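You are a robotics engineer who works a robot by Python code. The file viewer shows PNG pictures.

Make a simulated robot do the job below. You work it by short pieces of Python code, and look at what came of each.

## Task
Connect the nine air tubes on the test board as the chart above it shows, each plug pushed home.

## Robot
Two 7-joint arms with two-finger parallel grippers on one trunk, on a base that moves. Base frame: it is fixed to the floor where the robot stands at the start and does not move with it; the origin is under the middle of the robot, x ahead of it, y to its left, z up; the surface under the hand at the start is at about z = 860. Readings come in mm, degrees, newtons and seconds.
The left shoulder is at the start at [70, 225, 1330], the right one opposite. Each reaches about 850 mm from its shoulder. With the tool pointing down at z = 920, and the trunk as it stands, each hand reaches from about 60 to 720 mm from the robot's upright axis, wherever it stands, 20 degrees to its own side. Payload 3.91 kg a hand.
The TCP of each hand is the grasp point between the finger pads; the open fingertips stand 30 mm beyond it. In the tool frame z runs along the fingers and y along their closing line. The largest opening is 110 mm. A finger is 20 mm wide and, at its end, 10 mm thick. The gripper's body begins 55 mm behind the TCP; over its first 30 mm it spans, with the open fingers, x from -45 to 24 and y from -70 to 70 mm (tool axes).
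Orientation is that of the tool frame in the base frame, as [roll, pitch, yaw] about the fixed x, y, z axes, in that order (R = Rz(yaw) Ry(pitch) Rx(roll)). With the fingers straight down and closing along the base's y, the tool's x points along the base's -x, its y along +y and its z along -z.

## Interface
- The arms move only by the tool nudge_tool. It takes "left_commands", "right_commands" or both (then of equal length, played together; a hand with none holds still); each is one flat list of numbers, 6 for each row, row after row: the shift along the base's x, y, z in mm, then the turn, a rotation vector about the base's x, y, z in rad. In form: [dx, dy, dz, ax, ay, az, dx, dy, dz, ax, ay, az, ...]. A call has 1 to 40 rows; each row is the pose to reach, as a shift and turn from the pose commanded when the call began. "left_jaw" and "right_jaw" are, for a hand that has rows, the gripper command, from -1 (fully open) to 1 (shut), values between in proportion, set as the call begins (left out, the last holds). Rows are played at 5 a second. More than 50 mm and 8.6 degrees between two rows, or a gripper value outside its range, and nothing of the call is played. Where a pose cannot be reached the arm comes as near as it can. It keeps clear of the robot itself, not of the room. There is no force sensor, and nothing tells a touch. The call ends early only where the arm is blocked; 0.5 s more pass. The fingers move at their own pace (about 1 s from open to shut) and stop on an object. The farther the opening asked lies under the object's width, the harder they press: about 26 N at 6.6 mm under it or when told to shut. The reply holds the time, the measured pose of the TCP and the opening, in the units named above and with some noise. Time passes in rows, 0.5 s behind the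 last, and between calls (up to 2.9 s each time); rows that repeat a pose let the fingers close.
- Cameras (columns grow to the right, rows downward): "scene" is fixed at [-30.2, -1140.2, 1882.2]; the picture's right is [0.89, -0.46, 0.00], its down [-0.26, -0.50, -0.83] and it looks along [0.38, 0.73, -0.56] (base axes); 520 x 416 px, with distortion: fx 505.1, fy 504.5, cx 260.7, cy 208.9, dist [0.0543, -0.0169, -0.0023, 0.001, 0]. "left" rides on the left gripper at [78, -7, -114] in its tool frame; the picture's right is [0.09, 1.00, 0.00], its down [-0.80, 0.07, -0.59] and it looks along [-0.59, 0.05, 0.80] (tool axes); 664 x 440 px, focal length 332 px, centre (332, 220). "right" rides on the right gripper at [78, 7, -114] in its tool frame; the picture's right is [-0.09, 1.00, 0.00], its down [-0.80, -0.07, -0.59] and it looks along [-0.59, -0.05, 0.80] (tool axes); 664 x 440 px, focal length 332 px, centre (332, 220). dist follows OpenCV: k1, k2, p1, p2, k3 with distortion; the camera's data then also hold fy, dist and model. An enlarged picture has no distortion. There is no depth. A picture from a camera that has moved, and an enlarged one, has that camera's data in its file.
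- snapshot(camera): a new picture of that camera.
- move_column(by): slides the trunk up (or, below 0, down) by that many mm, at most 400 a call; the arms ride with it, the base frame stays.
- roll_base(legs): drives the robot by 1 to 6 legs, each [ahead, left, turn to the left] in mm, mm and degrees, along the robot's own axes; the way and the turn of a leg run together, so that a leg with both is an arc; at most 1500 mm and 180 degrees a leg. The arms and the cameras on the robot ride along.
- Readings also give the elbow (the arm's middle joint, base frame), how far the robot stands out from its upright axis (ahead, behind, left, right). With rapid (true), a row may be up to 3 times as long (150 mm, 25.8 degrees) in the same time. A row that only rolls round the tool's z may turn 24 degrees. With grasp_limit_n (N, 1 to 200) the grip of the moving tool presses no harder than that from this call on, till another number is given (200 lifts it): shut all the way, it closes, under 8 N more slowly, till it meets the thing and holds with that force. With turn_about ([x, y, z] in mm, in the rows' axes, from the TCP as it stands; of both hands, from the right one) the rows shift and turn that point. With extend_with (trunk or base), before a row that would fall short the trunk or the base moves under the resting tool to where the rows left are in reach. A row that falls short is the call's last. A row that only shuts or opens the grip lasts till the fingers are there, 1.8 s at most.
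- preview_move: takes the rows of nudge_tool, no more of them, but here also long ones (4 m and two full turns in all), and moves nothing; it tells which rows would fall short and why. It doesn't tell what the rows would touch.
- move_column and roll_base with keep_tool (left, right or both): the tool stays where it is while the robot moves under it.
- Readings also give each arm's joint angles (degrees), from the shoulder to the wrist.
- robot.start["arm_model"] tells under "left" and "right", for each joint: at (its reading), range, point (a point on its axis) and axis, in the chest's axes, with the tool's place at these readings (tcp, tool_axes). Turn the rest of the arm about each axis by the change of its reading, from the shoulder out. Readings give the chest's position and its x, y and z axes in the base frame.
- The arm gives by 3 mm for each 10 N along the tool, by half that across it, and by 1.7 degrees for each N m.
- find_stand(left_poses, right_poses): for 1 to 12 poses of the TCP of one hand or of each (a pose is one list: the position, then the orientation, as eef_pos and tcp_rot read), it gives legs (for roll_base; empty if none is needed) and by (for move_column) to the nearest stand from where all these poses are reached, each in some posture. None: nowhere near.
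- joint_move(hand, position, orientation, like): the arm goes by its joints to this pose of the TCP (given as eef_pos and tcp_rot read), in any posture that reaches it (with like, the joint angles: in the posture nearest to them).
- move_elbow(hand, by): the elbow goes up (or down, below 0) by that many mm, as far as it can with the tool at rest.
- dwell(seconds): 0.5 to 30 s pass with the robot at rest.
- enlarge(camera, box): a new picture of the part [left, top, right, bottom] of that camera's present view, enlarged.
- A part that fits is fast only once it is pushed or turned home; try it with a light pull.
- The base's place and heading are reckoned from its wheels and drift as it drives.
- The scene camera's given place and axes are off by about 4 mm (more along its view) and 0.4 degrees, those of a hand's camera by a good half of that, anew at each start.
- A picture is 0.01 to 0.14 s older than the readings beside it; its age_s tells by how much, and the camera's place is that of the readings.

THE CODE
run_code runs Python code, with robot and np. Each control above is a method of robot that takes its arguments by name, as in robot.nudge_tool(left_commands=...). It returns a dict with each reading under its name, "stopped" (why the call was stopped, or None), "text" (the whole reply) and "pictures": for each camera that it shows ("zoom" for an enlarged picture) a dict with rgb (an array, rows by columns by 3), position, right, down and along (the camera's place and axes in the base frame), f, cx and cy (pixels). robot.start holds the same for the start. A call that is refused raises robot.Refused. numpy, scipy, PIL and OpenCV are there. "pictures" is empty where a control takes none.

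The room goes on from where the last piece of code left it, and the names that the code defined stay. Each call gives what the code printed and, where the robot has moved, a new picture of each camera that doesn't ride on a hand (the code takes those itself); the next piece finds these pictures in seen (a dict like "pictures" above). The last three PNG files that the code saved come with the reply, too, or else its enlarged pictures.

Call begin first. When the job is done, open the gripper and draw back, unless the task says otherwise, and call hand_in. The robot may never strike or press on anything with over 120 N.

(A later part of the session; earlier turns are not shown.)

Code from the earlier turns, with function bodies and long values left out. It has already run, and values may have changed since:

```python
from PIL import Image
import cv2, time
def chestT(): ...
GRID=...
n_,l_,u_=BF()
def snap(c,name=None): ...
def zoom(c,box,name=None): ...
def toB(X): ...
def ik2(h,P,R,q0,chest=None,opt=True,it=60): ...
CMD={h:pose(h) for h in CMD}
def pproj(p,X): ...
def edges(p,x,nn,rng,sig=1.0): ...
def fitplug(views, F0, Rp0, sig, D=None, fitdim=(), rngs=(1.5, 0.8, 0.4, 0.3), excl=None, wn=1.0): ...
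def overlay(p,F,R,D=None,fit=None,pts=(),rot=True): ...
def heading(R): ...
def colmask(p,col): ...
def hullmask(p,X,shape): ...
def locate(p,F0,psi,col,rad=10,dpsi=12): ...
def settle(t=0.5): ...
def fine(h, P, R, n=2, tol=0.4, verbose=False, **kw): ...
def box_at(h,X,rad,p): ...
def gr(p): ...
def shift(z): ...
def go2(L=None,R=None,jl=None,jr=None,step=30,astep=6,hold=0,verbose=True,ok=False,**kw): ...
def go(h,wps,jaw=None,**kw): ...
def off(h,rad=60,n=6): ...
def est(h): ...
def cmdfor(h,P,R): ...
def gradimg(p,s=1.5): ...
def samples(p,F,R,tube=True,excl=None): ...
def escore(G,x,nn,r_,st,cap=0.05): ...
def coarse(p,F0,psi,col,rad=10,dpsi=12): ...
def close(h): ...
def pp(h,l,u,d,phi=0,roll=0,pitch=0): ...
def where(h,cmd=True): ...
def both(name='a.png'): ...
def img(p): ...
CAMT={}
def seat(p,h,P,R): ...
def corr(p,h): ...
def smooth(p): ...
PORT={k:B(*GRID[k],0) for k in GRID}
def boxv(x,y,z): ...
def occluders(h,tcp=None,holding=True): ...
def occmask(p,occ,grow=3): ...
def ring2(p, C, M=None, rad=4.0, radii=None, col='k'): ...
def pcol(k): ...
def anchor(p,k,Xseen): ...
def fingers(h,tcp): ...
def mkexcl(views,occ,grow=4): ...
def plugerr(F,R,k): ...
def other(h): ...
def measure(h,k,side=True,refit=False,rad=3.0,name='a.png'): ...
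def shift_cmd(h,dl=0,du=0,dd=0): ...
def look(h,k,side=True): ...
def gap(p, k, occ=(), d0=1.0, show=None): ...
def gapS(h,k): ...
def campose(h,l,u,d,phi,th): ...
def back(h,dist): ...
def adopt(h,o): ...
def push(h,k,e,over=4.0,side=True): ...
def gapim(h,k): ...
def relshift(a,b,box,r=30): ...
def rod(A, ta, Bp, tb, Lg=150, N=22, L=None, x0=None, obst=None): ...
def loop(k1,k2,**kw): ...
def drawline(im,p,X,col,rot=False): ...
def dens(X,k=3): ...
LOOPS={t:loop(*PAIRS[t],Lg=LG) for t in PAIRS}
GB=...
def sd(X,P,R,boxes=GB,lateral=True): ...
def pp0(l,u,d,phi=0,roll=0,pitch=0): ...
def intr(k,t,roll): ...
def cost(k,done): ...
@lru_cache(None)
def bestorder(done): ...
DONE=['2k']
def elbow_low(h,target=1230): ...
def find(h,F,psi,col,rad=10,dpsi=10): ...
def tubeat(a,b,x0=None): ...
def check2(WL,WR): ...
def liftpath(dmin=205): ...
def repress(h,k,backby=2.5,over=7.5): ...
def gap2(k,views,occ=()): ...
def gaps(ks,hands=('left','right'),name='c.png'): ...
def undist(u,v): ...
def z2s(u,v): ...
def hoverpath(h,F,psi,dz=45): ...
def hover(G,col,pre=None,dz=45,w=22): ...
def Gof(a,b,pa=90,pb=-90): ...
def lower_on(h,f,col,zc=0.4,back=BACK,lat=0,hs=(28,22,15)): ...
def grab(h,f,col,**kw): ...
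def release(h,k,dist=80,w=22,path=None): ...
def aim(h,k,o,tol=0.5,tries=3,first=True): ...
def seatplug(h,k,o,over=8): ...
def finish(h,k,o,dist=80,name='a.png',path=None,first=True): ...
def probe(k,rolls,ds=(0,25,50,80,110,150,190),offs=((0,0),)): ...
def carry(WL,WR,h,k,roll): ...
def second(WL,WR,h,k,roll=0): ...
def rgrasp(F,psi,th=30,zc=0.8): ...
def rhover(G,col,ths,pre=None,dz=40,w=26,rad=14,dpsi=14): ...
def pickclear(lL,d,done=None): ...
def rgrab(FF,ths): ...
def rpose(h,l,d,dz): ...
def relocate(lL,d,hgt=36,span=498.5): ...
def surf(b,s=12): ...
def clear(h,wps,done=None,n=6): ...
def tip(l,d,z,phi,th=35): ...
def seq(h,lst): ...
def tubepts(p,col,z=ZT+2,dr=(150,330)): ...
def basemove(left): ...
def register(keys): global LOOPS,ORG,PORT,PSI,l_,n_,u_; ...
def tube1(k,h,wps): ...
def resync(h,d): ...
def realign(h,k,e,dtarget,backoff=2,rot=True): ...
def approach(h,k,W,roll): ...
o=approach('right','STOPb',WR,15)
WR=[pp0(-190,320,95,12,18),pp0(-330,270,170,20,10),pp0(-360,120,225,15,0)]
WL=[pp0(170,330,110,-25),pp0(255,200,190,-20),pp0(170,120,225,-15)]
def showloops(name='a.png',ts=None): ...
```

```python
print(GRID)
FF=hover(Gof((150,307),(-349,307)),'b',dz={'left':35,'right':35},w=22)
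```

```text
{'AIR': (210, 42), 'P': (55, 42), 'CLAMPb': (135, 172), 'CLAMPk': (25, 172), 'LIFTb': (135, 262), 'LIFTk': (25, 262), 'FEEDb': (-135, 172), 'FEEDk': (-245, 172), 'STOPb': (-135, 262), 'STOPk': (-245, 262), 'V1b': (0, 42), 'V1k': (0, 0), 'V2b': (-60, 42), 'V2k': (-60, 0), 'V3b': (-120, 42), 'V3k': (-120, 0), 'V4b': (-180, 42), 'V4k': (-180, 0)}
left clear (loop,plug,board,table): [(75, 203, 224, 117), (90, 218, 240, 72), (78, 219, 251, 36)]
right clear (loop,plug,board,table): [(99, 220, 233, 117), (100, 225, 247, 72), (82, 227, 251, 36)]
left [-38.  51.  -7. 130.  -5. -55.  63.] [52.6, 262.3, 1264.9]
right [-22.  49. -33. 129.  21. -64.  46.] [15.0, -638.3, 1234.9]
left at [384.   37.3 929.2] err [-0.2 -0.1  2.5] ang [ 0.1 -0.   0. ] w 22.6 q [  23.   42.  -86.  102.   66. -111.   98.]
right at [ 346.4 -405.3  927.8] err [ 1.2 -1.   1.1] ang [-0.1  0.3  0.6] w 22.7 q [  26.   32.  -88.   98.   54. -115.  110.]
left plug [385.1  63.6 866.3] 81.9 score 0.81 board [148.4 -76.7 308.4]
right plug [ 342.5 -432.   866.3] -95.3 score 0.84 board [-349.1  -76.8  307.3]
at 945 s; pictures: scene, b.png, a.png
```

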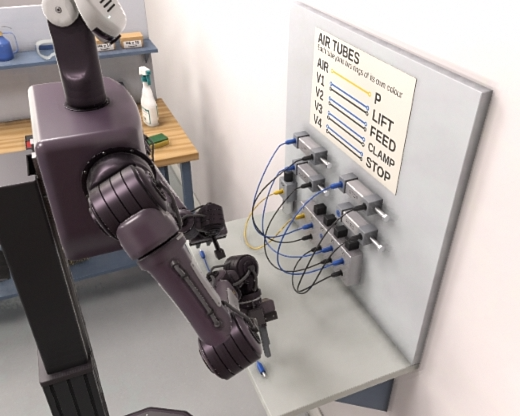

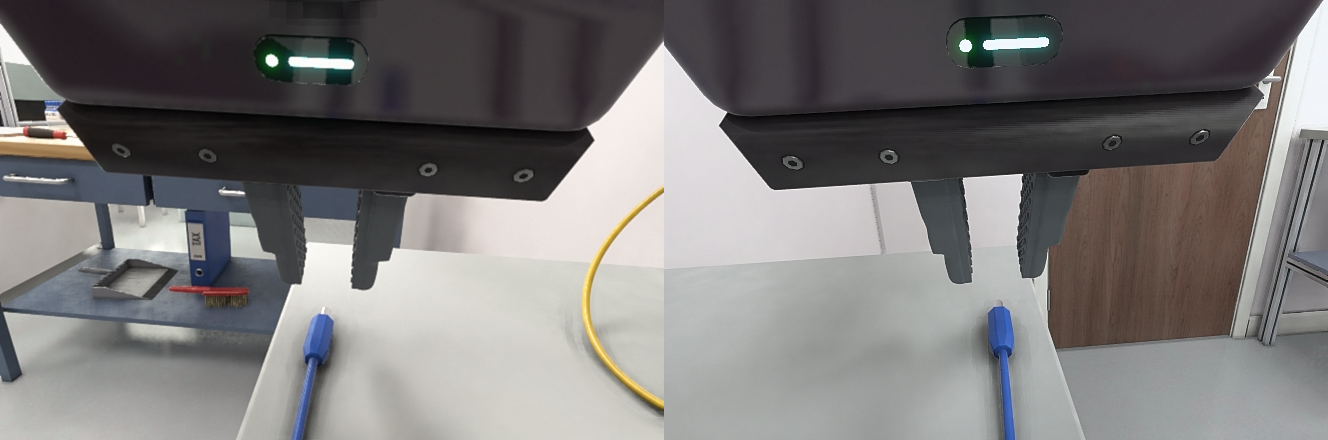

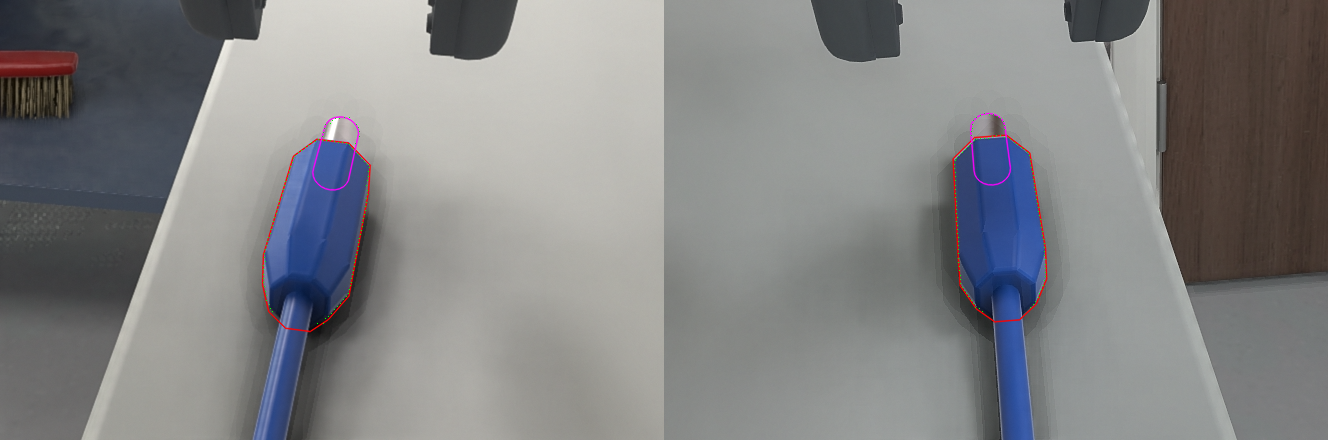

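```python
ims=[grab(h,FF[h],'b') for h in('left','right')]
Image.fromarray(np.vstack(ims)).save('a.png')
print(where('left'),where('right'))
```

```text
left plug [384.4  65.6 866.3] 81.9 score 0.92
left at [380.6  35.2 891. ] err [ 0.1 -1.1  2.9] ang [-0.2 -0.3 -0.1] w 22.6 q [  16.   37.  -81.   94.   68. -102.   92.]
left at [380.9  34.9 891.2] err [ 0.4 -1.4  3.1] ang [-0.  -0.1  0.5] w 11.5 q [  16.   37.  -80.   94.   68. -102.   92.]
right plug [ 342.3 -432.7  866.3] -95.3 score 0.92
right at [ 345.5 -404.3  891. ] err [ 0.8 -0.9  2.2] ang [-0.2 -0.1  0.1] w 22.7 q [  20.   28.  -84.   90.   56. -109.  108.]
right at [ 345.4 -404.2  891.5] err [ 0.7 -0.8  2.7] ang [-0.   0.4  0.4] w 11.7 q [  20.   28.  -84.   90.   56. -109.  107.]
[150.1 -80.  309.   86.9] [-349.6  -79.3  307.9  -90.8]
at 958 s; pictures: scene, a.png
```

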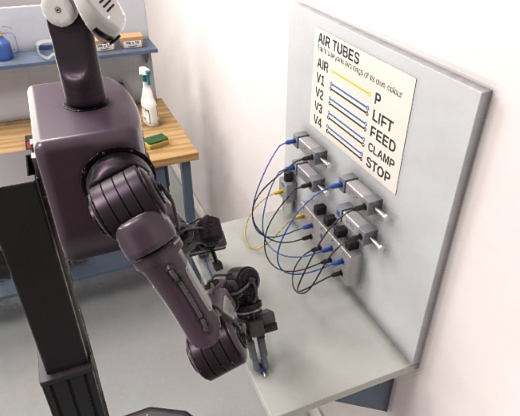

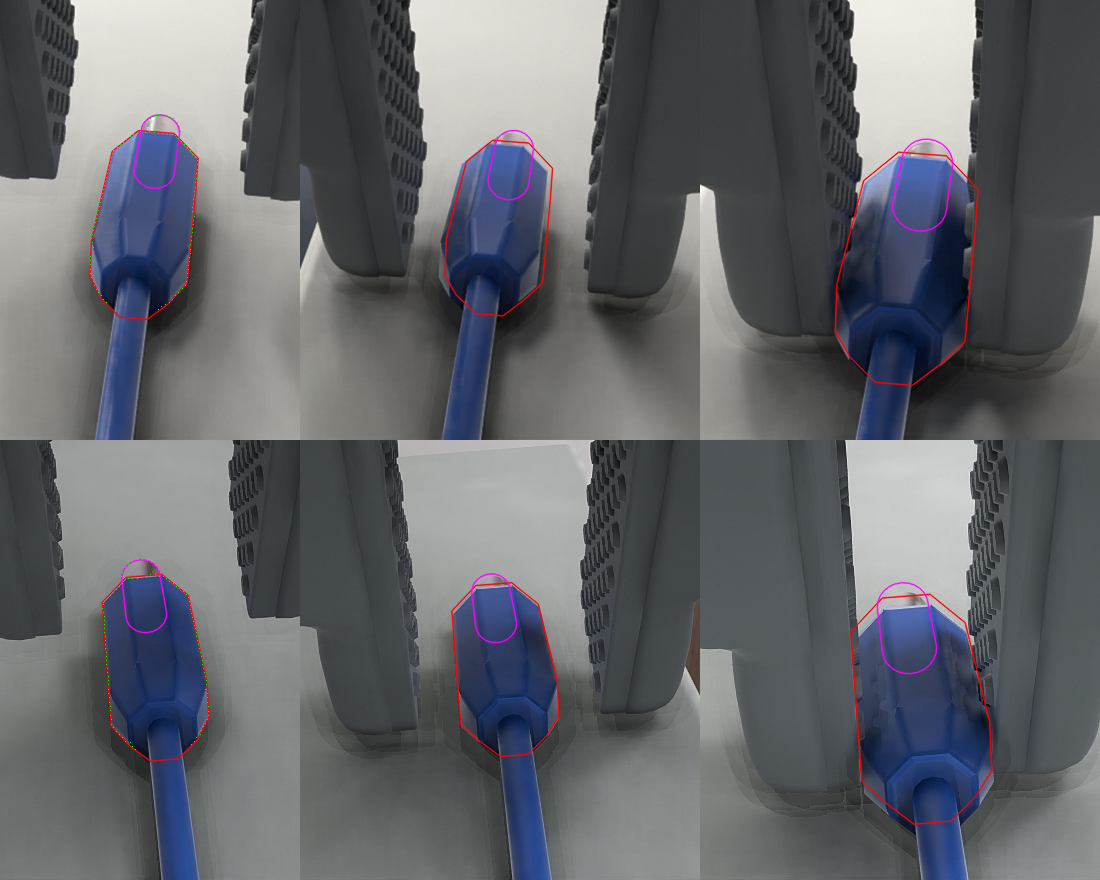

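```python
a,b=where('left'),where('right'); c=(a[0]+b[0])/2
WL=[pp('left',a[0]-2,a[1]+10,a[2],a[3]),pp('left',a[0]-3,-35,a[2]-3,84),pp('left',c+231,15,265,58),
    pp('left',150,80,250,20),pp('left',200,120,235,-10),pp('left',205,130,215,-25),pp('left',205,130,205,-30)]
WR=[pp('right',b[0]+2,b[1]+10,b[2],b[3]),pp('right',b[0]+3,-35,b[2]-3,-82),pp('right',c-231,15,265,-57),
    pp('right',-200,70,240,-22),pp('right',-62,88,210,0),pp('right',-60,70,130,0),pp('right',-60,47,55,0)]
okk=check2(WL,WR); print(okk)
```

```text
chord,height,loop,hands [(435, 1, 159, 92), (434, 15, 162, 89), (411, 41, 134, 86), (328, 73, 106, 132), (270, 94, 100, 155), (295, 99, 72, 175), (326, 98, 16, 186)]
left clear (loop,plug,board,table): [(90, 226, 256, -1), (87, 226, 255, 13), (74, 211, 230, 51), (80, 213, 233, 103), (88, 219, 235, 164), (97, 201, 211, 199), (91, 191, 199, 207)]
right clear (loop,plug,board,table): [(82, 225, 251, 0), (86, 227, 253, 14), (75, 211, 234, 51), (66, 206, 233, 102), (42, 192, 214, 150), (9, 114, 134, 147), (9, 46, 59, 124)]
True
at 958 s; pictures: scene
```

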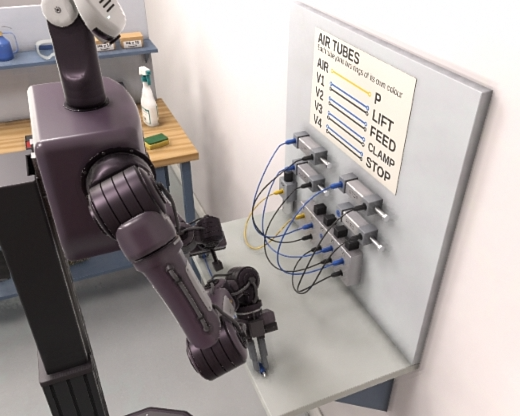

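```python
X=np.vstack([dens(LOOPS[t]) for t in DONE])
def evalL(l,u,d,phi):
    a=pp('left',l,u,d,phi); out=[]
    for dd in (55,0):
        b=pp('right',-60,42,dd,0); T,ch=tubeat(a,b); D=np.linalg.norm(dens(T)[:,None]-X[None],axis=2)
        out+= [int(ch),int(D.min())]
    Va=np.vstack([a[0]+boxv(*q)@a[1].T for q in GB]); Vb=np.vstack([b[0]+boxv(*q)@b[1].T for q in GB])
    cam=a[0]+a[1]@CAMT['left'][0]
    v=PORT['V2b']-n_*10-cam; Rc=a[1]@np.asarray(CAMT['left'][1]) if np.ndim(CAMT['left'][1])==2 else None
    return out,int(min(sd(Va,*b).min(),sd(Vb,*a).min())),int(sd(X,*a).min()),toB(cam).round(), (v@Rc).round() if Rc is not None else None
print(CAMT['left'])
for q in [(205,130,205,-30),(170,130,215,-30),(150,110,225,-30),(130,110,225,-30),(150,80,220,-30),(120,60,230,-30),(120,130,240,-25)]:
    print(q,evalL(*q))
```

```text
(array([  78.7,   -8.1, -117.2]), array([[ 0.1, -0.8, -0.6],
       [ 1. ,  0.1,  0. ],
       [ 0. , -0.6,  0.8]]))
(205, 130, 205, -30) ([327, 14, 355, 4], 195, 93, array([279., 206., 348.]), array([-146.,  -18.,  484.]))
(170, 130, 215, -30) ([303, 17, 335, 2], 166, 81, array([244., 206., 358.]), array([-111.,  -19.,  477.]))
(150, 110, 225, -30) ([287, 18, 322, 5], 155, 79, array([224., 186., 368.]), array([-89.,   1., 471.]))
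(130, 110, 225, -30) ([272, 17, 309, 5], 138, 69, array([204., 186., 368.]), array([-71.,  -1., 462.]))
(150, 80, 220, -30) ([279, 16, 314, 9], 160, 76, array([224., 156., 363.]), array([-93.,  28., 457.]))
(120, 60, 230, -30) ([259, 15, 299, 14], 147, 74, array([194., 136., 373.]), array([-63.,  47., 446.]))
(120, 130, 240, -25) ([279, 19, 318, 2], 132, 83, array([181., 206., 389.]), array([-79., -19., 471.]))
at 958 s; pictures: none, as the robot has not moved
```

```python
WL[4]=pp('left',185,100,240,-8); WL[5]=pp('left',155,85,235,-22); WL[6]=pp('left',130,70,230,-28)
okk=check2(WL,WR); assert okk
go2(WL[:3],WR[:3],step=12,astep=4,verbose=False)
go2(WL[3:-2],WR[3:-2],step=22,astep=5)
settle(); showloops('a.png'); zoom('scene',[190,120,420,370],'c.png')
```

```text
chord,height,loop,hands [(435, 1, 159, 92), (434, 15, 162, 89), (411, 41, 134, 86), (328, 73, 106, 132), (253, 78, 100, 138), (248, 58, 72, 120), (267, 41, 19, 126)]
left clear (loop,plug,board,table): [(90, 226, 256, -1), (87, 226, 255, 13), (74, 211, 230, 51), (80, 213, 233, 103), (89, 218, 241, 161), (89, 208, 231, 162), (76, 201, 227, 147)]
right clear (loop,plug,board,table): [(82, 225, 251, 0), (86, 227, 253, 14), (75, 211, 234, 51), (66, 206, 233, 102), (42, 192, 214, 150), (9, 114, 134, 147), (9, 46, 59, 124)]
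left at [ 427.7   99.1 1071.1] err [-0.2 -1.6  3. ] ang [-0.2 -0.1  0.1] w 11.5 q [-31.  15.  35. 133. -72. -45.  55.]
right at [ 436.2 -152.5 1058.1] err [ 0.8 -0.4  2. ] ang [-0.2  0.2  0.4] w 11.7 q [ 36.  14. -88. 108.  22. -94.  66.]
at 965 s; pictures: scene, a.png, c.png
```

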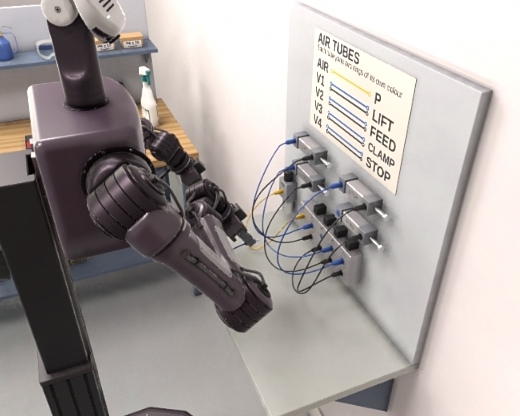

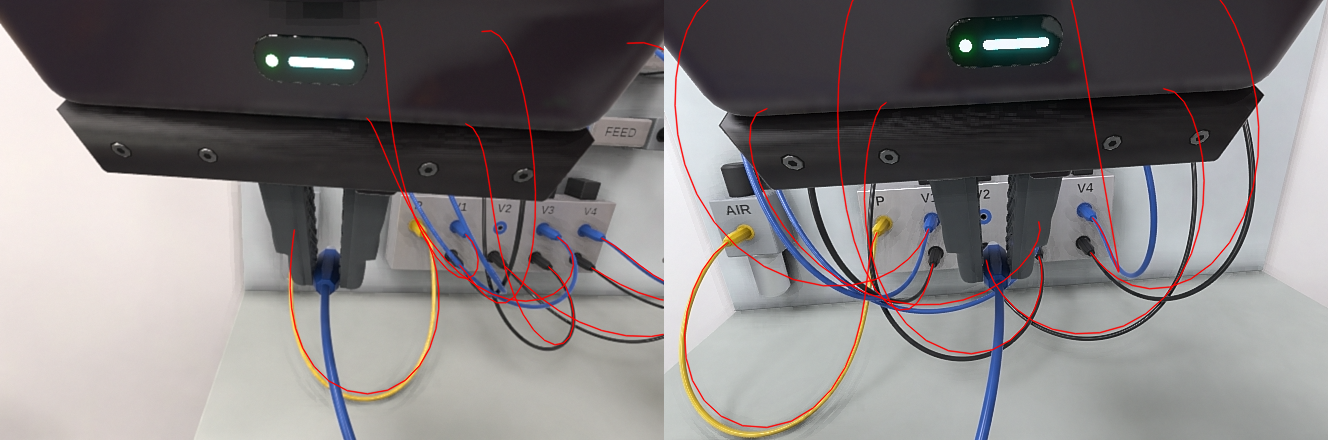

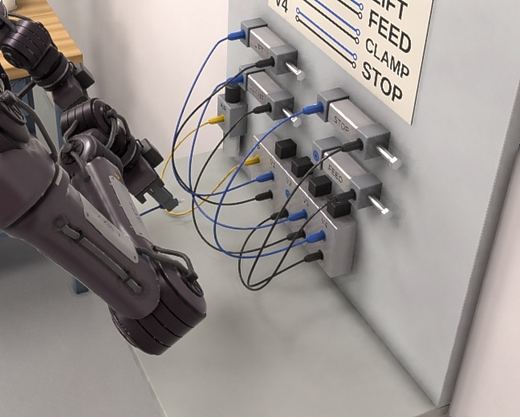

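```python
WR[-2]=pp('right',-68,70,130,0); WR[-1]=pp('right',-62,47,55,0)
go2(WL[-2:],WR[-2:],step=15,astep=5)
h,k='right','V2b'
o_=off(h); l,u=np.array(GRID[k])-[o_[:3]@l_,o_[2]]
go(h,[pp(h,l,u,40,0,0),pp(h,l,u,25,0,0)],step=5,hold=1)
settle(); both('b.png'); zoom('scene',[190,120,420,370],'c.png')
o=measure(h,k,refit=True)
```

```text
left at [ 437.3   53.2 1039.6] err [ 0.3 -1.2  1.5] ang [-0.5  0.1  0.4] w 11.5 q [-31.  26.  24. 126. -67. -35.  45.]
right at [ 590.6 -166.8 1017.8] err [ 0.8 -1.1  2.7] ang [-0.2  0.2  0.4] w 11.7 q [ 30.   3. -62.  80.  12. -75.  50.]
right at [ 620.3 -166.3 1009.8] err [ 0.4 -1.   2.5] ang [-0.2  0.2  0.4] w 11.7 q [ 32.  -1. -59.  73.  10. -71.  49.]
V2b own [ 0.5 -0.1 24.8  0.4 -0.2] n=68 shift [0.  0.5] NO SIDE RING | fit [ 0.26 -1.01 25.31  0.01 -0.22] x [-0.51 -0.15 -0.93 -0.33  0.01 -0.38] cost 0.73
at 971 s; pictures: scene, b.png, c.png, a.png
```

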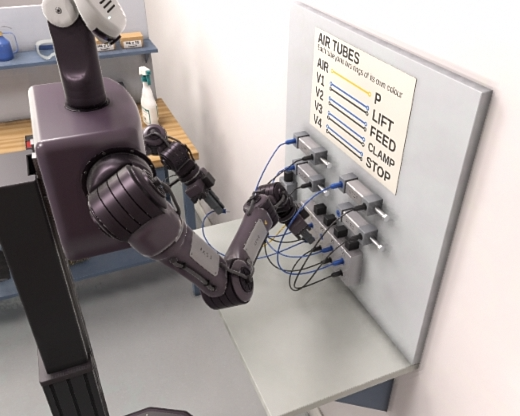

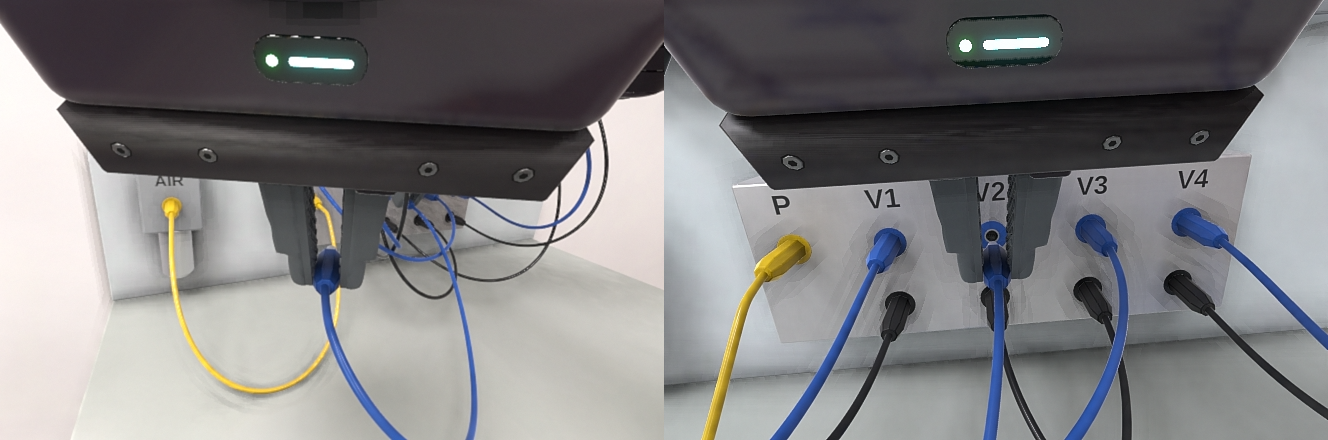

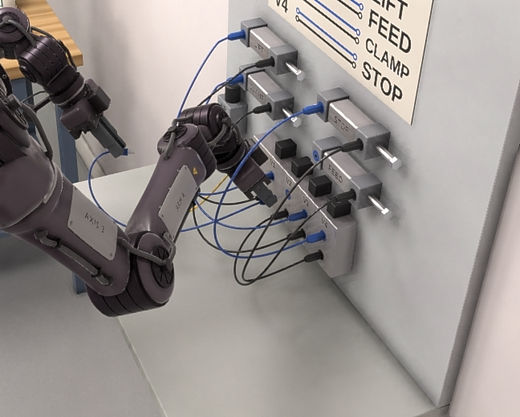

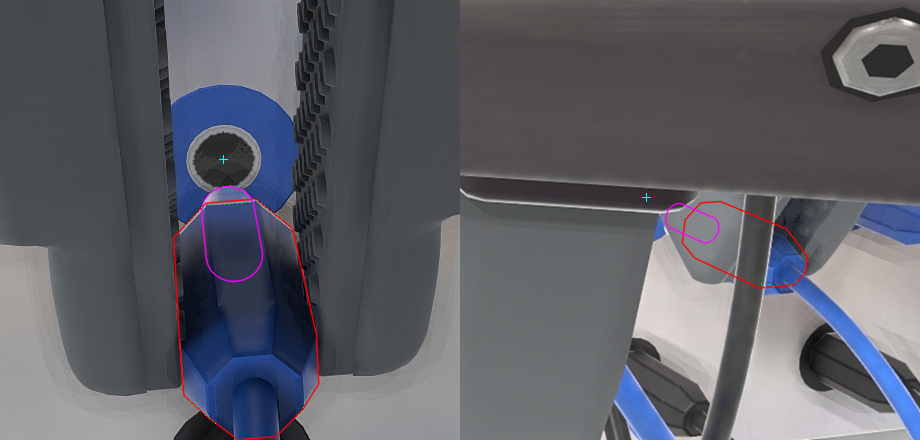

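```python
W=[pp('left',185,105,205,-30,0,8)]
print(check2(W,[CMD['right']]))
go('left',W,step=15,astep=4); settle()
o=measure('right','V2b',refit=True); both('b.png')
```

```text
chord,height,loop,hands [(318, 71, 2, 180)]
left clear (loop,plug,board,table): [(75, 180, 199, 153)]
right clear (loop,plug,board,table): [(24, 32, 29, 117)]
True
left at [ 464.4  107.8 1073. ] err [-0.3 -1.9  4.3] ang [ 0.  -0.  -0.1] w 11.5 q [-30.  30.  35. 121. -70. -20.  41.]
V2b own [ 0.6  0.  24.7  0.4 -0.2] n=67 shift [-0.   0.5] | fit [ 0.44 -1.49 24.12  0.06 -0.37] x [ 0.57 -0.04 -1.48  0.52  0.16 -0.34] cost 0.75
at 973 s; pictures: scene, a.png, b.png
```

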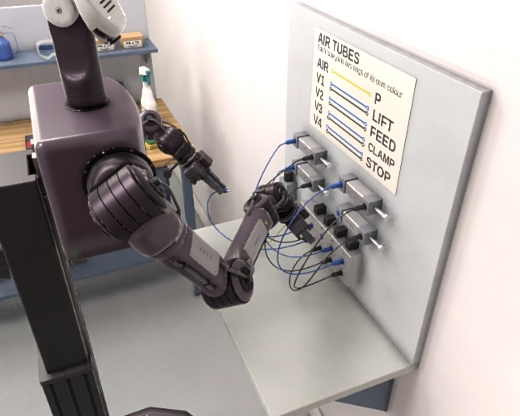

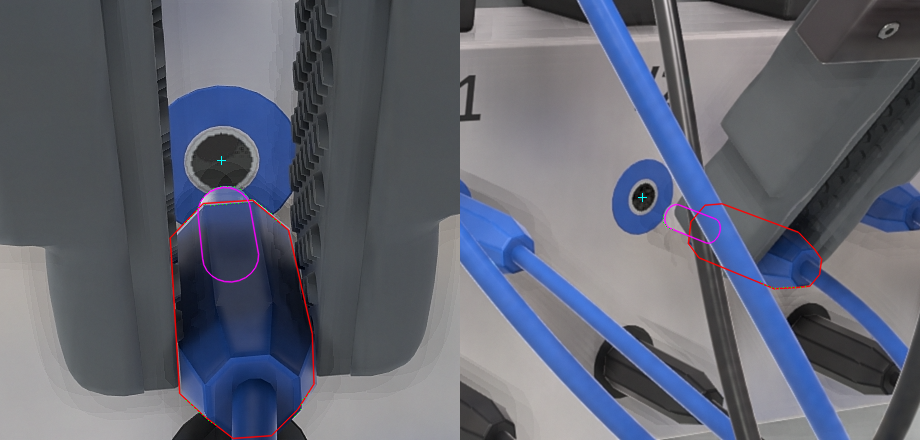

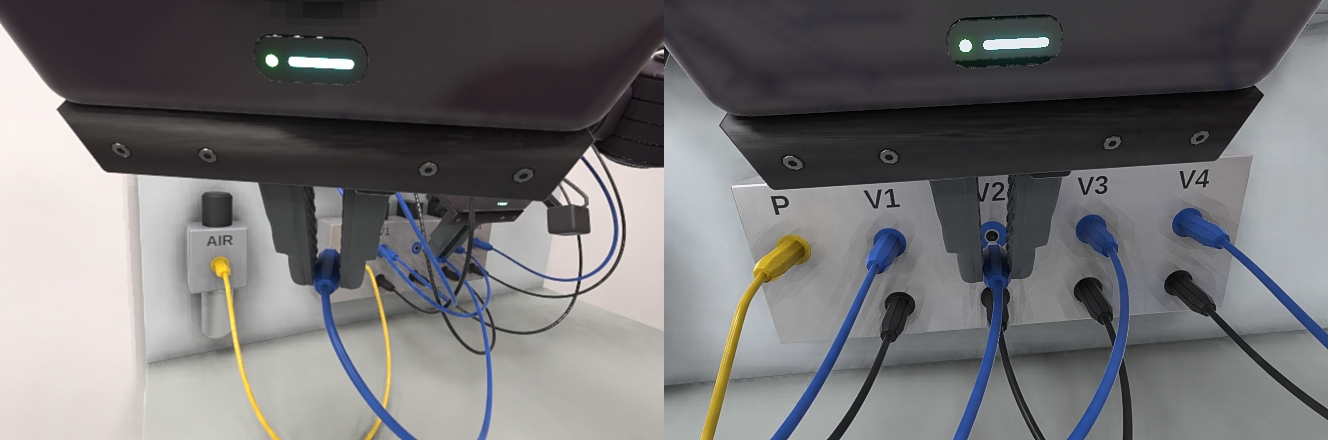

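```python
o=aim('right','V2b',o); Image.fromarray(o['im']).save('a.png'); print(o['corr'],o['fit'])
```

```text
V2b own [-0.   0.7 16.9  0.1  0.1] n=46 shift [-0.2  1.2] | fit [-0.21  0.7  16.27 -0.1   0.56] x [ 0.6  -0.16 -0.13 -0.11 -0.5  -0.16] cost 0.33
V2b own [ 0.1 -0.  17.  -0.1  0.6] n=54 shift [-0.5  0.9] | fit [ 0.08 -0.1  16.81 -0.11  0.62] x [ 0.16  0.   -0.06 -0.17  0.   -0.03] cost 0.40
[0.  0.1] [ 0.1 -0.1 16.8 -0.1  0.6]
at 978 s; pictures: scene, a.png
```

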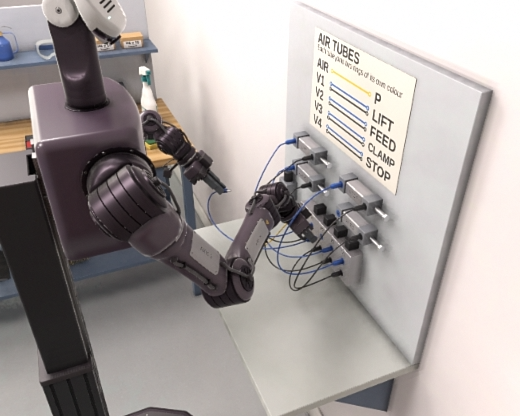

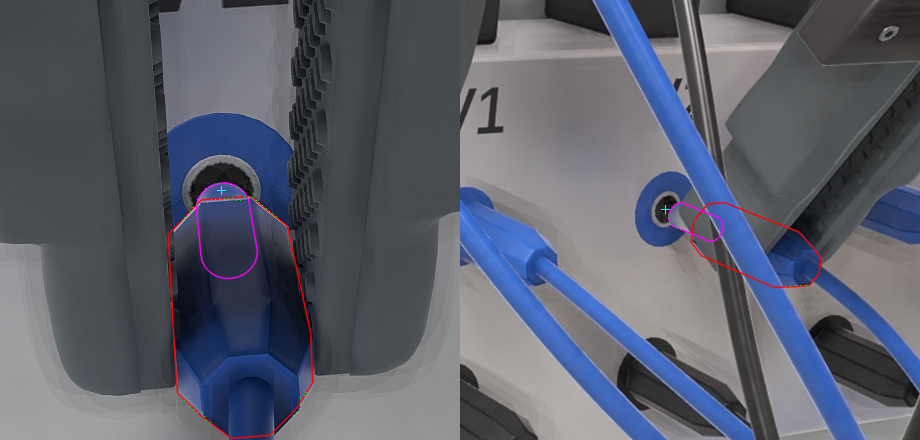

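```python
im=seatplug('right','V2b',o)
im2=release('right','V2b',55); im2=cv2.resize(im2,(1180,354),interpolation=cv2.INTER_CUBIC)
Image.fromarray(np.vstack([np.hstack([o['im'][:,460:],im]),im2])).save('a.png'); both('b.png')
```

```text
V2b short of home by reading (7 before, push, push, pull): [7.8, -1.1, -1.2, -0.7]
V2b GAP -0.08 coarse 0.0 -9 0.34 rings [42] [ 0.08 -0.07  0.08  4.62 -0.3  -0.34]
at 990 s; pictures: scene, a.png, b.png
```

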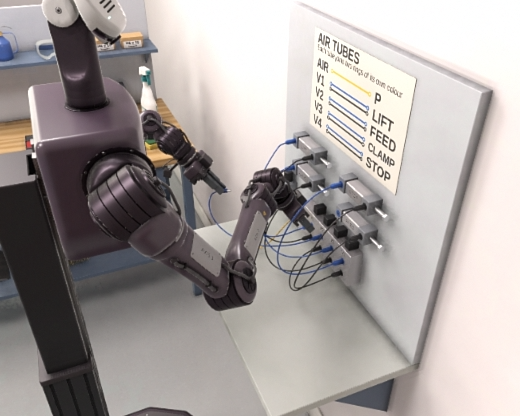

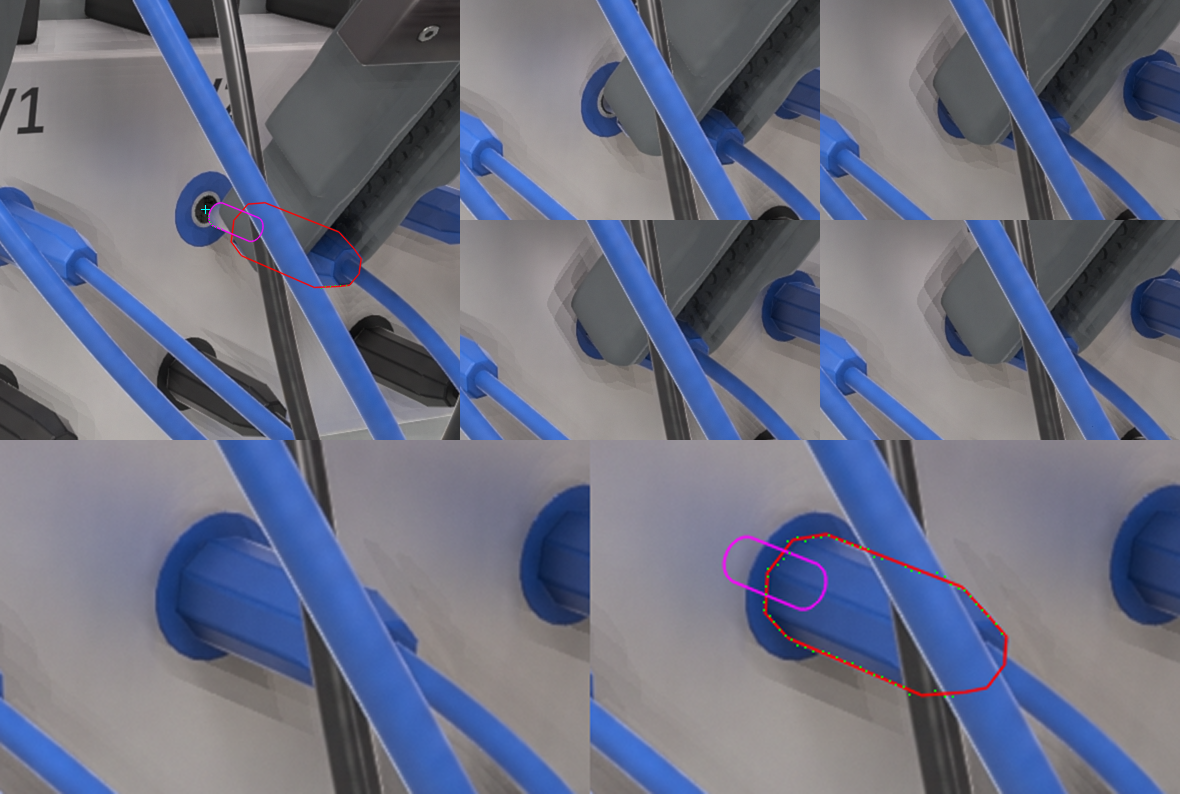

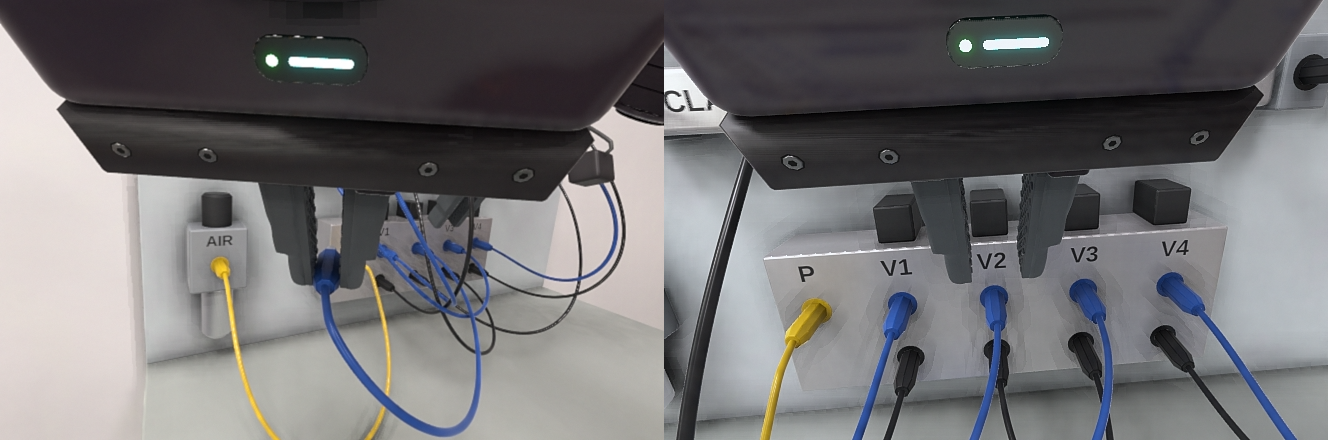

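```python
print(where('right'))
WRo=[pp0(-66,85,90),pp0(-68,90,150),pp0(-66,100,220),pp0(-200,120,240,12),pp0(-360,130,235,25),campose('right',-465,255,205,40,45)]
clear('right',WRo); print(go('right',WRo,preview=True,step=45,astep=8))
WLi=[pp('left',150,125,235,-15,-10),pp('left',60,150,245,-5,-25),pp('left',-45,168,235,0,-40),pp('left',-85,172,190,0,-45),pp('left',-105,172,120,0,-45),pp('left',-130,171,50,0,-45),pp('left',-135,172,0,0,-45)]
clear('left',WLi); tube1('V2b','left',WLi)
```

```text
[-59.4  83.3  32.1  -0. ]
right clear (loop,plug,board,table): [(3, 45, 46, 162), (2, 91, 102, 163), (29, 146, 164, 169), (43, 204, 225, 181), (72, 209, 232, 199), (97, 120, 80, 220)]
True
left clear (loop,plug,board,table): [(79, 186, 204, 183), (84, 208, 236, 202), (78, 210, 239, 222), (50, 180, 194, 234), (6, 116, 124, 237), (8, 54, 54, 236), (1, 20, 4, 236)]
chord,height,d of lowest,loop [(330, 90, 192, 1), (294, 82, 206, 3), (267, 78, 211, 2), (231, 71, 176, 7), (182, 63, 171, 13), (155, 65, 167, 5), (150, 71, 159, 7)]
at 990 s; pictures: scene
```

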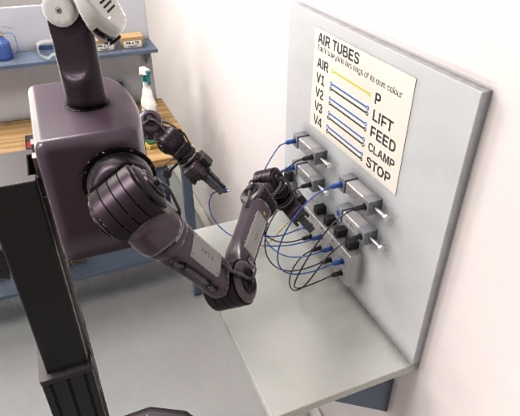

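```python
def perloop(P,R): return {t:int(sd(dens(LOOPS[t]),P,R).min()-2) for t in DONE if sd(dens(LOOPS[t]),P,R).min()<45}
for d in (35,60,90,120,150,180):
    print(d,[ (l,u,perloop(*pp0(l,u,d))) for l,u in ((-60,70),(-66,85),(-58,85),(-60,100))])
```

```text
35 [(-60, 70, {'3k': 27, '1k': 28, '3b': 42, '4b': 10}), (-66, 85, {'3k': 36, '1k': 34, '4b': 3}), (-58, 85, {'3k': 28, '1k': 26, '4b': 11}), (-60, 100, {'3k': 36, '1k': 27, '4b': 9})]
60 [(-60, 70, {'3k': 31, '1k': 28, '3b': 39, '4b': 8}), (-66, 85, {'3k': 42, '1k': 34, '4b': 2}), (-58, 85, {'3k': 36, '1k': 26, '4b': 10}), (-60, 100, {'1k': 28, '4b': 9})]
90 [(-60, 70, {'1k': 27, '3b': 41, '4b': 8}), (-66, 85, {'1k': 34, '4b': 2}), (-58, 85, {'1k': 26, '4b': 10}), (-60, 100, {'1k': 28, '4b': 8})]
120 [(-60, 70, {'1k': 28, '4b': 8}), (-66, 85, {'1k': 34, '4b': 2}), (-58, 85, {'1k': 26, '4b': 10}), (-60, 100, {'1k': 30, '4b': 9})]
150 [(-60, 70, {'1k': 34, '4b': 12}), (-66, 85, {'4b': 16}), (-58, 85, {'1k': 37, '4b': 19}), (-60, 100, {'4b': 26})]
180 [(-60, 70, {'4b': 35}), (-66, 85, {'4b': 41}), (-58, 85, {}), (-60, 100, {})]
at 990 s; pictures: none, as the robot has not moved
```

```python
WRo=[pp0(-60,88,90),pp0(-60,92,150),pp0(-60,100,220),pp0(-200,120,240,12),pp0(-360,130,235,25),campose('right',-465,255,205,40,45)]
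clear('right',WRo); assert go('right',WRo,preview=True,step=45,astep=8)
go('right',WRo[:3],step=15); 
go('right',WRo[3:],step=25,astep=5); settle(); showloops('a.png'); zoom('scene',[190,120,420,370],'c.png')
print(go('left',WLi,preview=True,step=45,astep=8))
```

```text
right clear (loop,plug,board,table): [(9, 45, 46, 163), (9, 95, 102, 166), (32, 148, 164, 171), (44, 204, 225, 181), (72, 209, 232, 199), (97, 120, 80, 220)]
right at [ 427.4 -150.  1070.1] err [ 0.3 -0.7  2. ] ang [-0.2  0.2  0.4] w 22.5 q [ 37.  14. -89. 110.  22. -97.  66.]
right at [ 551.5 -484.7 1174.5] err [ 0.7 -2.   1.1] ang [-0.3 -0.1  0.6] w 22.5 q [ 15.  51.  -4. 110. -71. -17.  64.]
True
at 1000 s; pictures: scene, a.png, c.png
```

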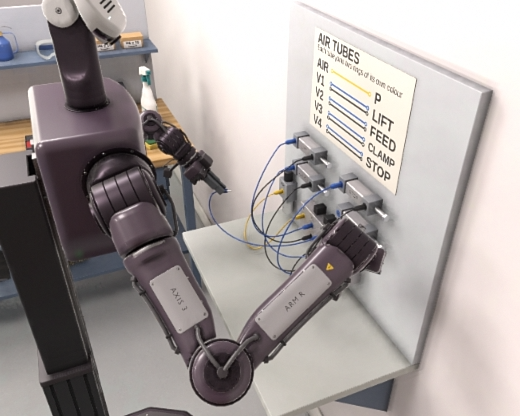

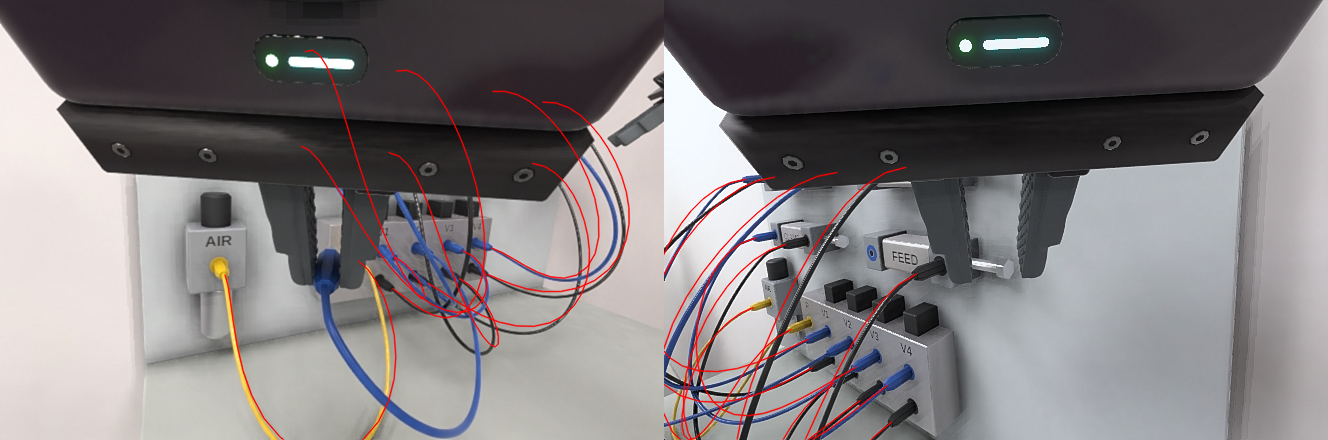

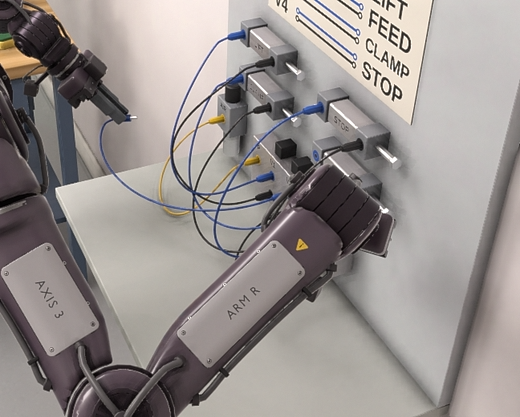

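```python
for d in (0,25,50,85,120,155):
    for roll in (-40,-45,-50):
        print(d,roll,[(l,perloop(*pp('left',l,172,d,0,roll))) for l in ([-135] if d<=25 else [-135,-125,-115,-105,-95])])
```

```text
0 -40 [(-135, {'1k': 23, '4b': -2})]
0 -45 [(-135, {'1k': 15, '4b': 0})]
0 -50 [(-135, {'1k': 4, '4b': 5})]
25 -40 [(-135, {'1k': 22, '4b': 6})]
25 -45 [(-135, {'1k': 17, '4b': 10})]
25 -50 [(-135, {'1k': 12, '4b': 13})]
50 -40 [(-135, {'1k': 29, '4b': 9}), (-125, {'1k': 21, '4b': 17}), (-115, {'1k': 12, '4b': 26}), (-105, {'1k': 4, '4b': 34}), (-95, {'1k': -3, '4b': 42})]
50 -45 [(-135, {'1k': 19, '4b': 13}), (-125, {'1k': 11, '4b': 21}), (-115, {'1k': 3, '4b': 29}), (-105, {'1k': -3, '4b': 37}), (-95, {'3k': 39, '1k': -8})]
50 -50 [(-135, {'1k': 12, '4b': 16}), (-125, {'1k': 3, '4b': 24}), (-115, {'3k': 41, '1k': -2, '4b': 32}), (-105, {'3k': 35, '1k': -8, '4b': 40}), (-95, {'3k': 30, '1k': -15})]
85 -40 [(-135, {'1k': 42, '4b': -3}), (-125, {'1k': 34, '4b': 4}), (-115, {'1k': 25, '4b': 12}), (-105, {'1k': 17, '4b': 20}), (-95, {'1k': 9, '4b': 28})]
85 -45 [(-135, {'1k': 34, '4b': 0}), (-125, {'1k': 26, '4b': 6}), (-115, {'1k': 18, '4b': 14}), (-105, {'1k': 10, '4b': 22}), (-95, {'1k': 2, '4b': 30})]
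85 -50 [(-135, {'1k': 26, '4b': 1}), (-125, {'1k': 19, '4b': 8}), (-115, {'1k': 11, '4b': 16}), (-105, {'1k': 3, '4b': 23}), (-95, {'1k': -3, '4b': 31})]
120 -40 [(-135, {'4b': -11}), (-125, {'4b': -8}), (-115, {'1k': 40, '4b': -1}), (-105, {'1k': 31, '4b': 6}), (-95, {'1k': 24, '4b': 14})]
120 -45 [(-135, {'4b': -11}), (-125, {'1k': 42, '4b': -7}), (-115, {'1k': 34, '4b': -1}), (-105, {'1k': 26, '4b': 6}), (-95, {'1k': 18, '4b': 14})]
120 -50 [(-135, {'4b': -11}), (-125, {'1k': 36, '4b': -6}), (-115, {'1k': 28, '4b': 0}), (-105, {'1k': 21, '4b': 6}), (-95, {'1k': 13, '4b': 14})]
155 -40 [(-135, {'4b': 0}), (-125, {'4b': 4}), (-115, {'4b': 8}), (-105, {'4b': 13}), (-95, {'4b': 20})]
155 -45 [(-135, {'4b': 0}), (-125, {'4b': 4}), (-115, {'4b': 9}), (-105, {'4b': 15}), (-95, {'4b': 22})]
155 -50 [(-135, {'4b': 0}), (-125, {'4b': 4}), (-115, {'4b': 10}), (-105, {'1k': 42, '4b': 16}), (-95, {'1k': 38, '4b': 23})]
at 1000 s; pictures: none, as the robot has not moved
```

```python
WLa=[pp('left',150,125,225,-15,-10),pp('left',60,150,235,-5,-25),pp('left',-45,168,230,0,-40),pp('left',-85,172,190,0,-45)]
WLb=[pp('left',-101,172,120,0,-45),pp('left',-116,172,85,0,-45),pp('left',-131,171,50,0,-45)]
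clear('left',WLa+WLb); tube1('V2b','left',WLa+WLb)
assert go('left',WLa+WLb,preview=True,step=45,astep=8)
go('left',WLa,step=16,astep=4); settle(); showloops('a.png'); zoom('scene',[190,120,420,370],'c.png')
```

```text
left clear (loop,plug,board,table): [(75, 185, 203, 183), (75, 199, 226, 202), (71, 204, 234, 222), (50, 180, 194, 234), (9, 117, 124, 237), (10, 88, 89, 237), (14, 54, 54, 236)]
chord,height,d of lowest,loop [(323, 87, 191, 2), (286, 78, 205, 3), (262, 77, 210, 2), (231, 71, 176, 7), (181, 63, 171, 13), (165, 64, 170, 9), (155, 65, 167, 5)]
left at [ 455.4 -160.2 1135.2] err [ 0.6 -1.1  2.5] ang [-0.4 -0.1  0.2] w 11.5 q [-17.  19.  -3. 134. -56. -40.  98.]
at 1006 s; pictures: scene, a.png, c.png
```

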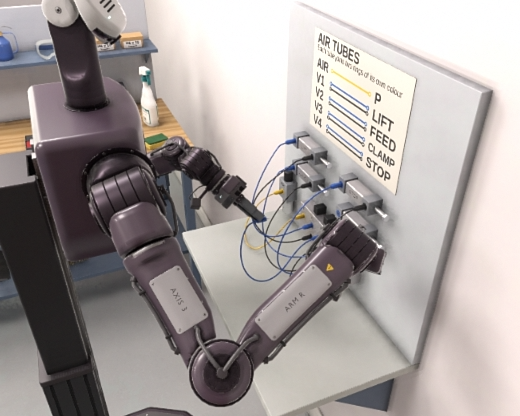

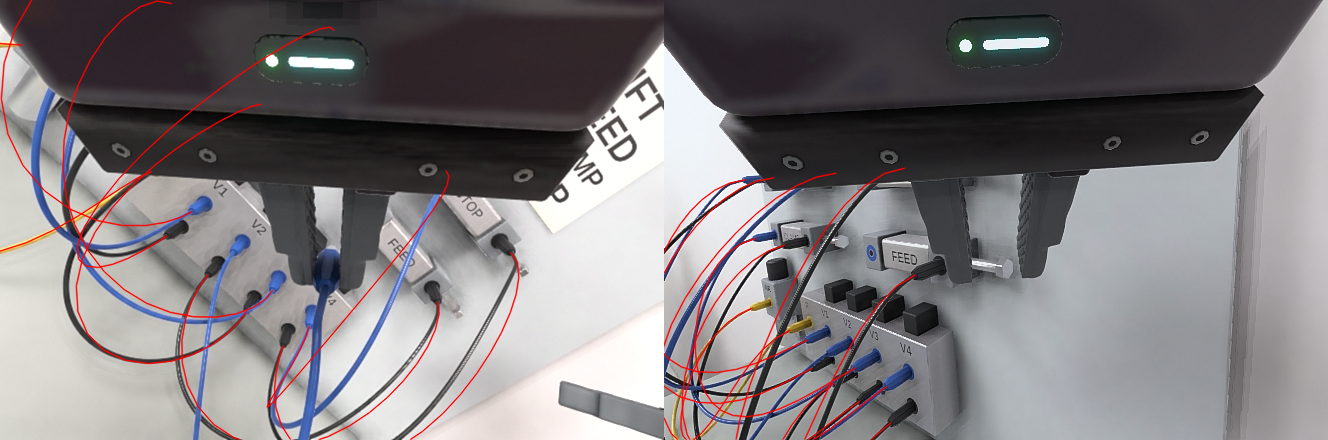

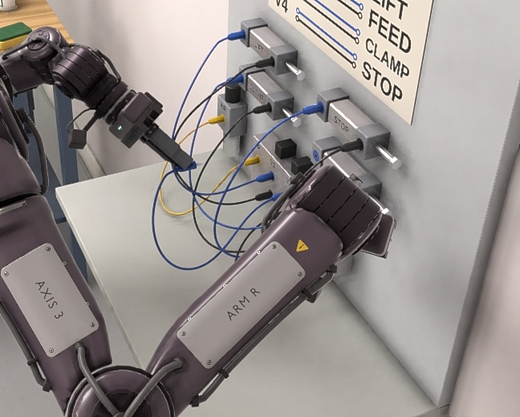

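```python
o=approach('left','FEEDb',WLb,-45)
```

```text
left at [ 590.8 -218.8 1134.4] err [ 0.5 -1.6  2.7] ang [-0.1  0.1  0.2] w 11.5 q [ 12.  11. -13. 106. -54. -44.  96.]
left at [ 613.9 -222.7 1132.8] err [-0.  -0.9  2.7] ang [-0.1  0.1  0.2] w 11.5 q [ 16.  10. -14. 101. -53. -43.  94.]
FEEDb own [ 1.2  0.8 25.4  0.2 -0.1] n=46 shift [0.2 0.4] | fit [ 0.63  0.06 24.02  0.42 -0.07] x [ 1.34  0.08 -0.91  0.44 -0.17  0.14] cost 0.37
at 1011 s; pictures: scene, b.png, c.png, a.png
```

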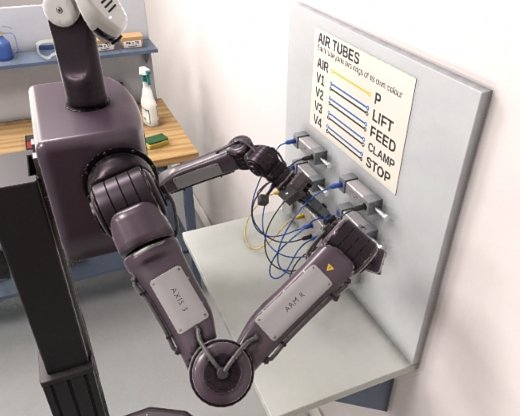

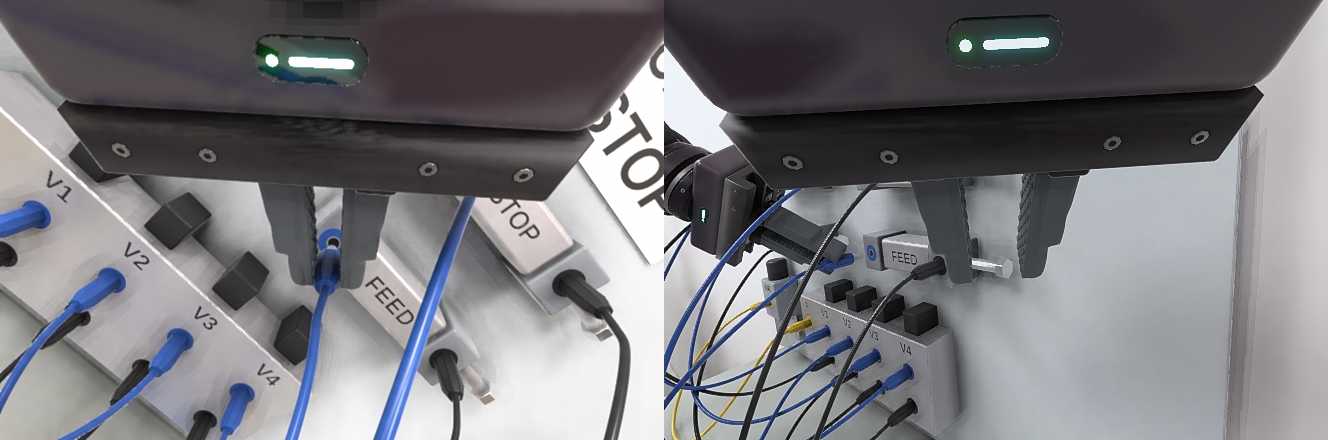

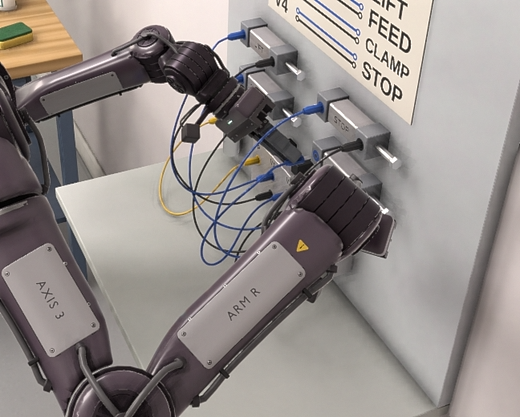

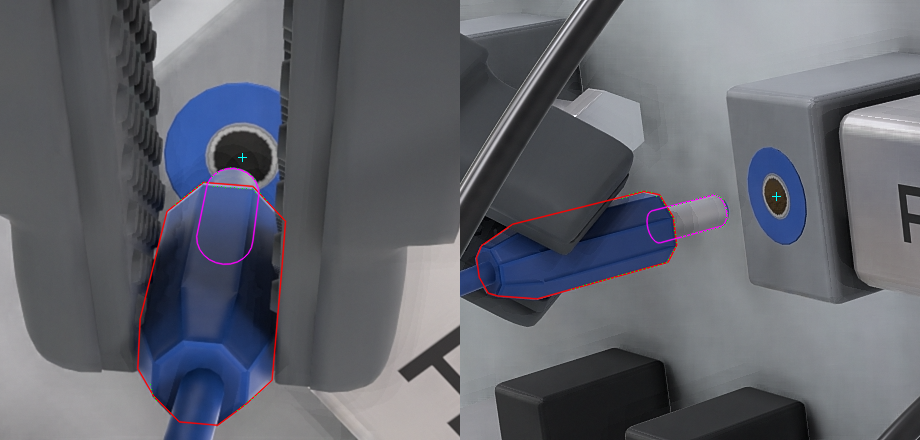

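```python
finish('left','FEEDb',o,dist=45); DONE.append('2b'); both('b.png'); print(where('left'))
```

```text
FEEDb own [-0.  -0.5 16.8  0.3 -0. ] n=41 shift [-0.2  0.2] | fit [ 0.09 -0.32 17.3   0.17 -0.09] x [-0.46 -0.02  0.21  0.12  0.12 -0.03] cost 0.32
FEEDb short of home by reading (7 before, push, push, pull): [7.4, -0.5, -0.6, -0.2]
FEEDb GAP 0.09 coarse 0.0 0 0.81 rings [18] [-0.09  0.02 -0.07 -4.02 -0.48  0.34]
[-108.4  194.9   26.3   -0.2]
at 1025 s; pictures: scene, a.png, b.png
```

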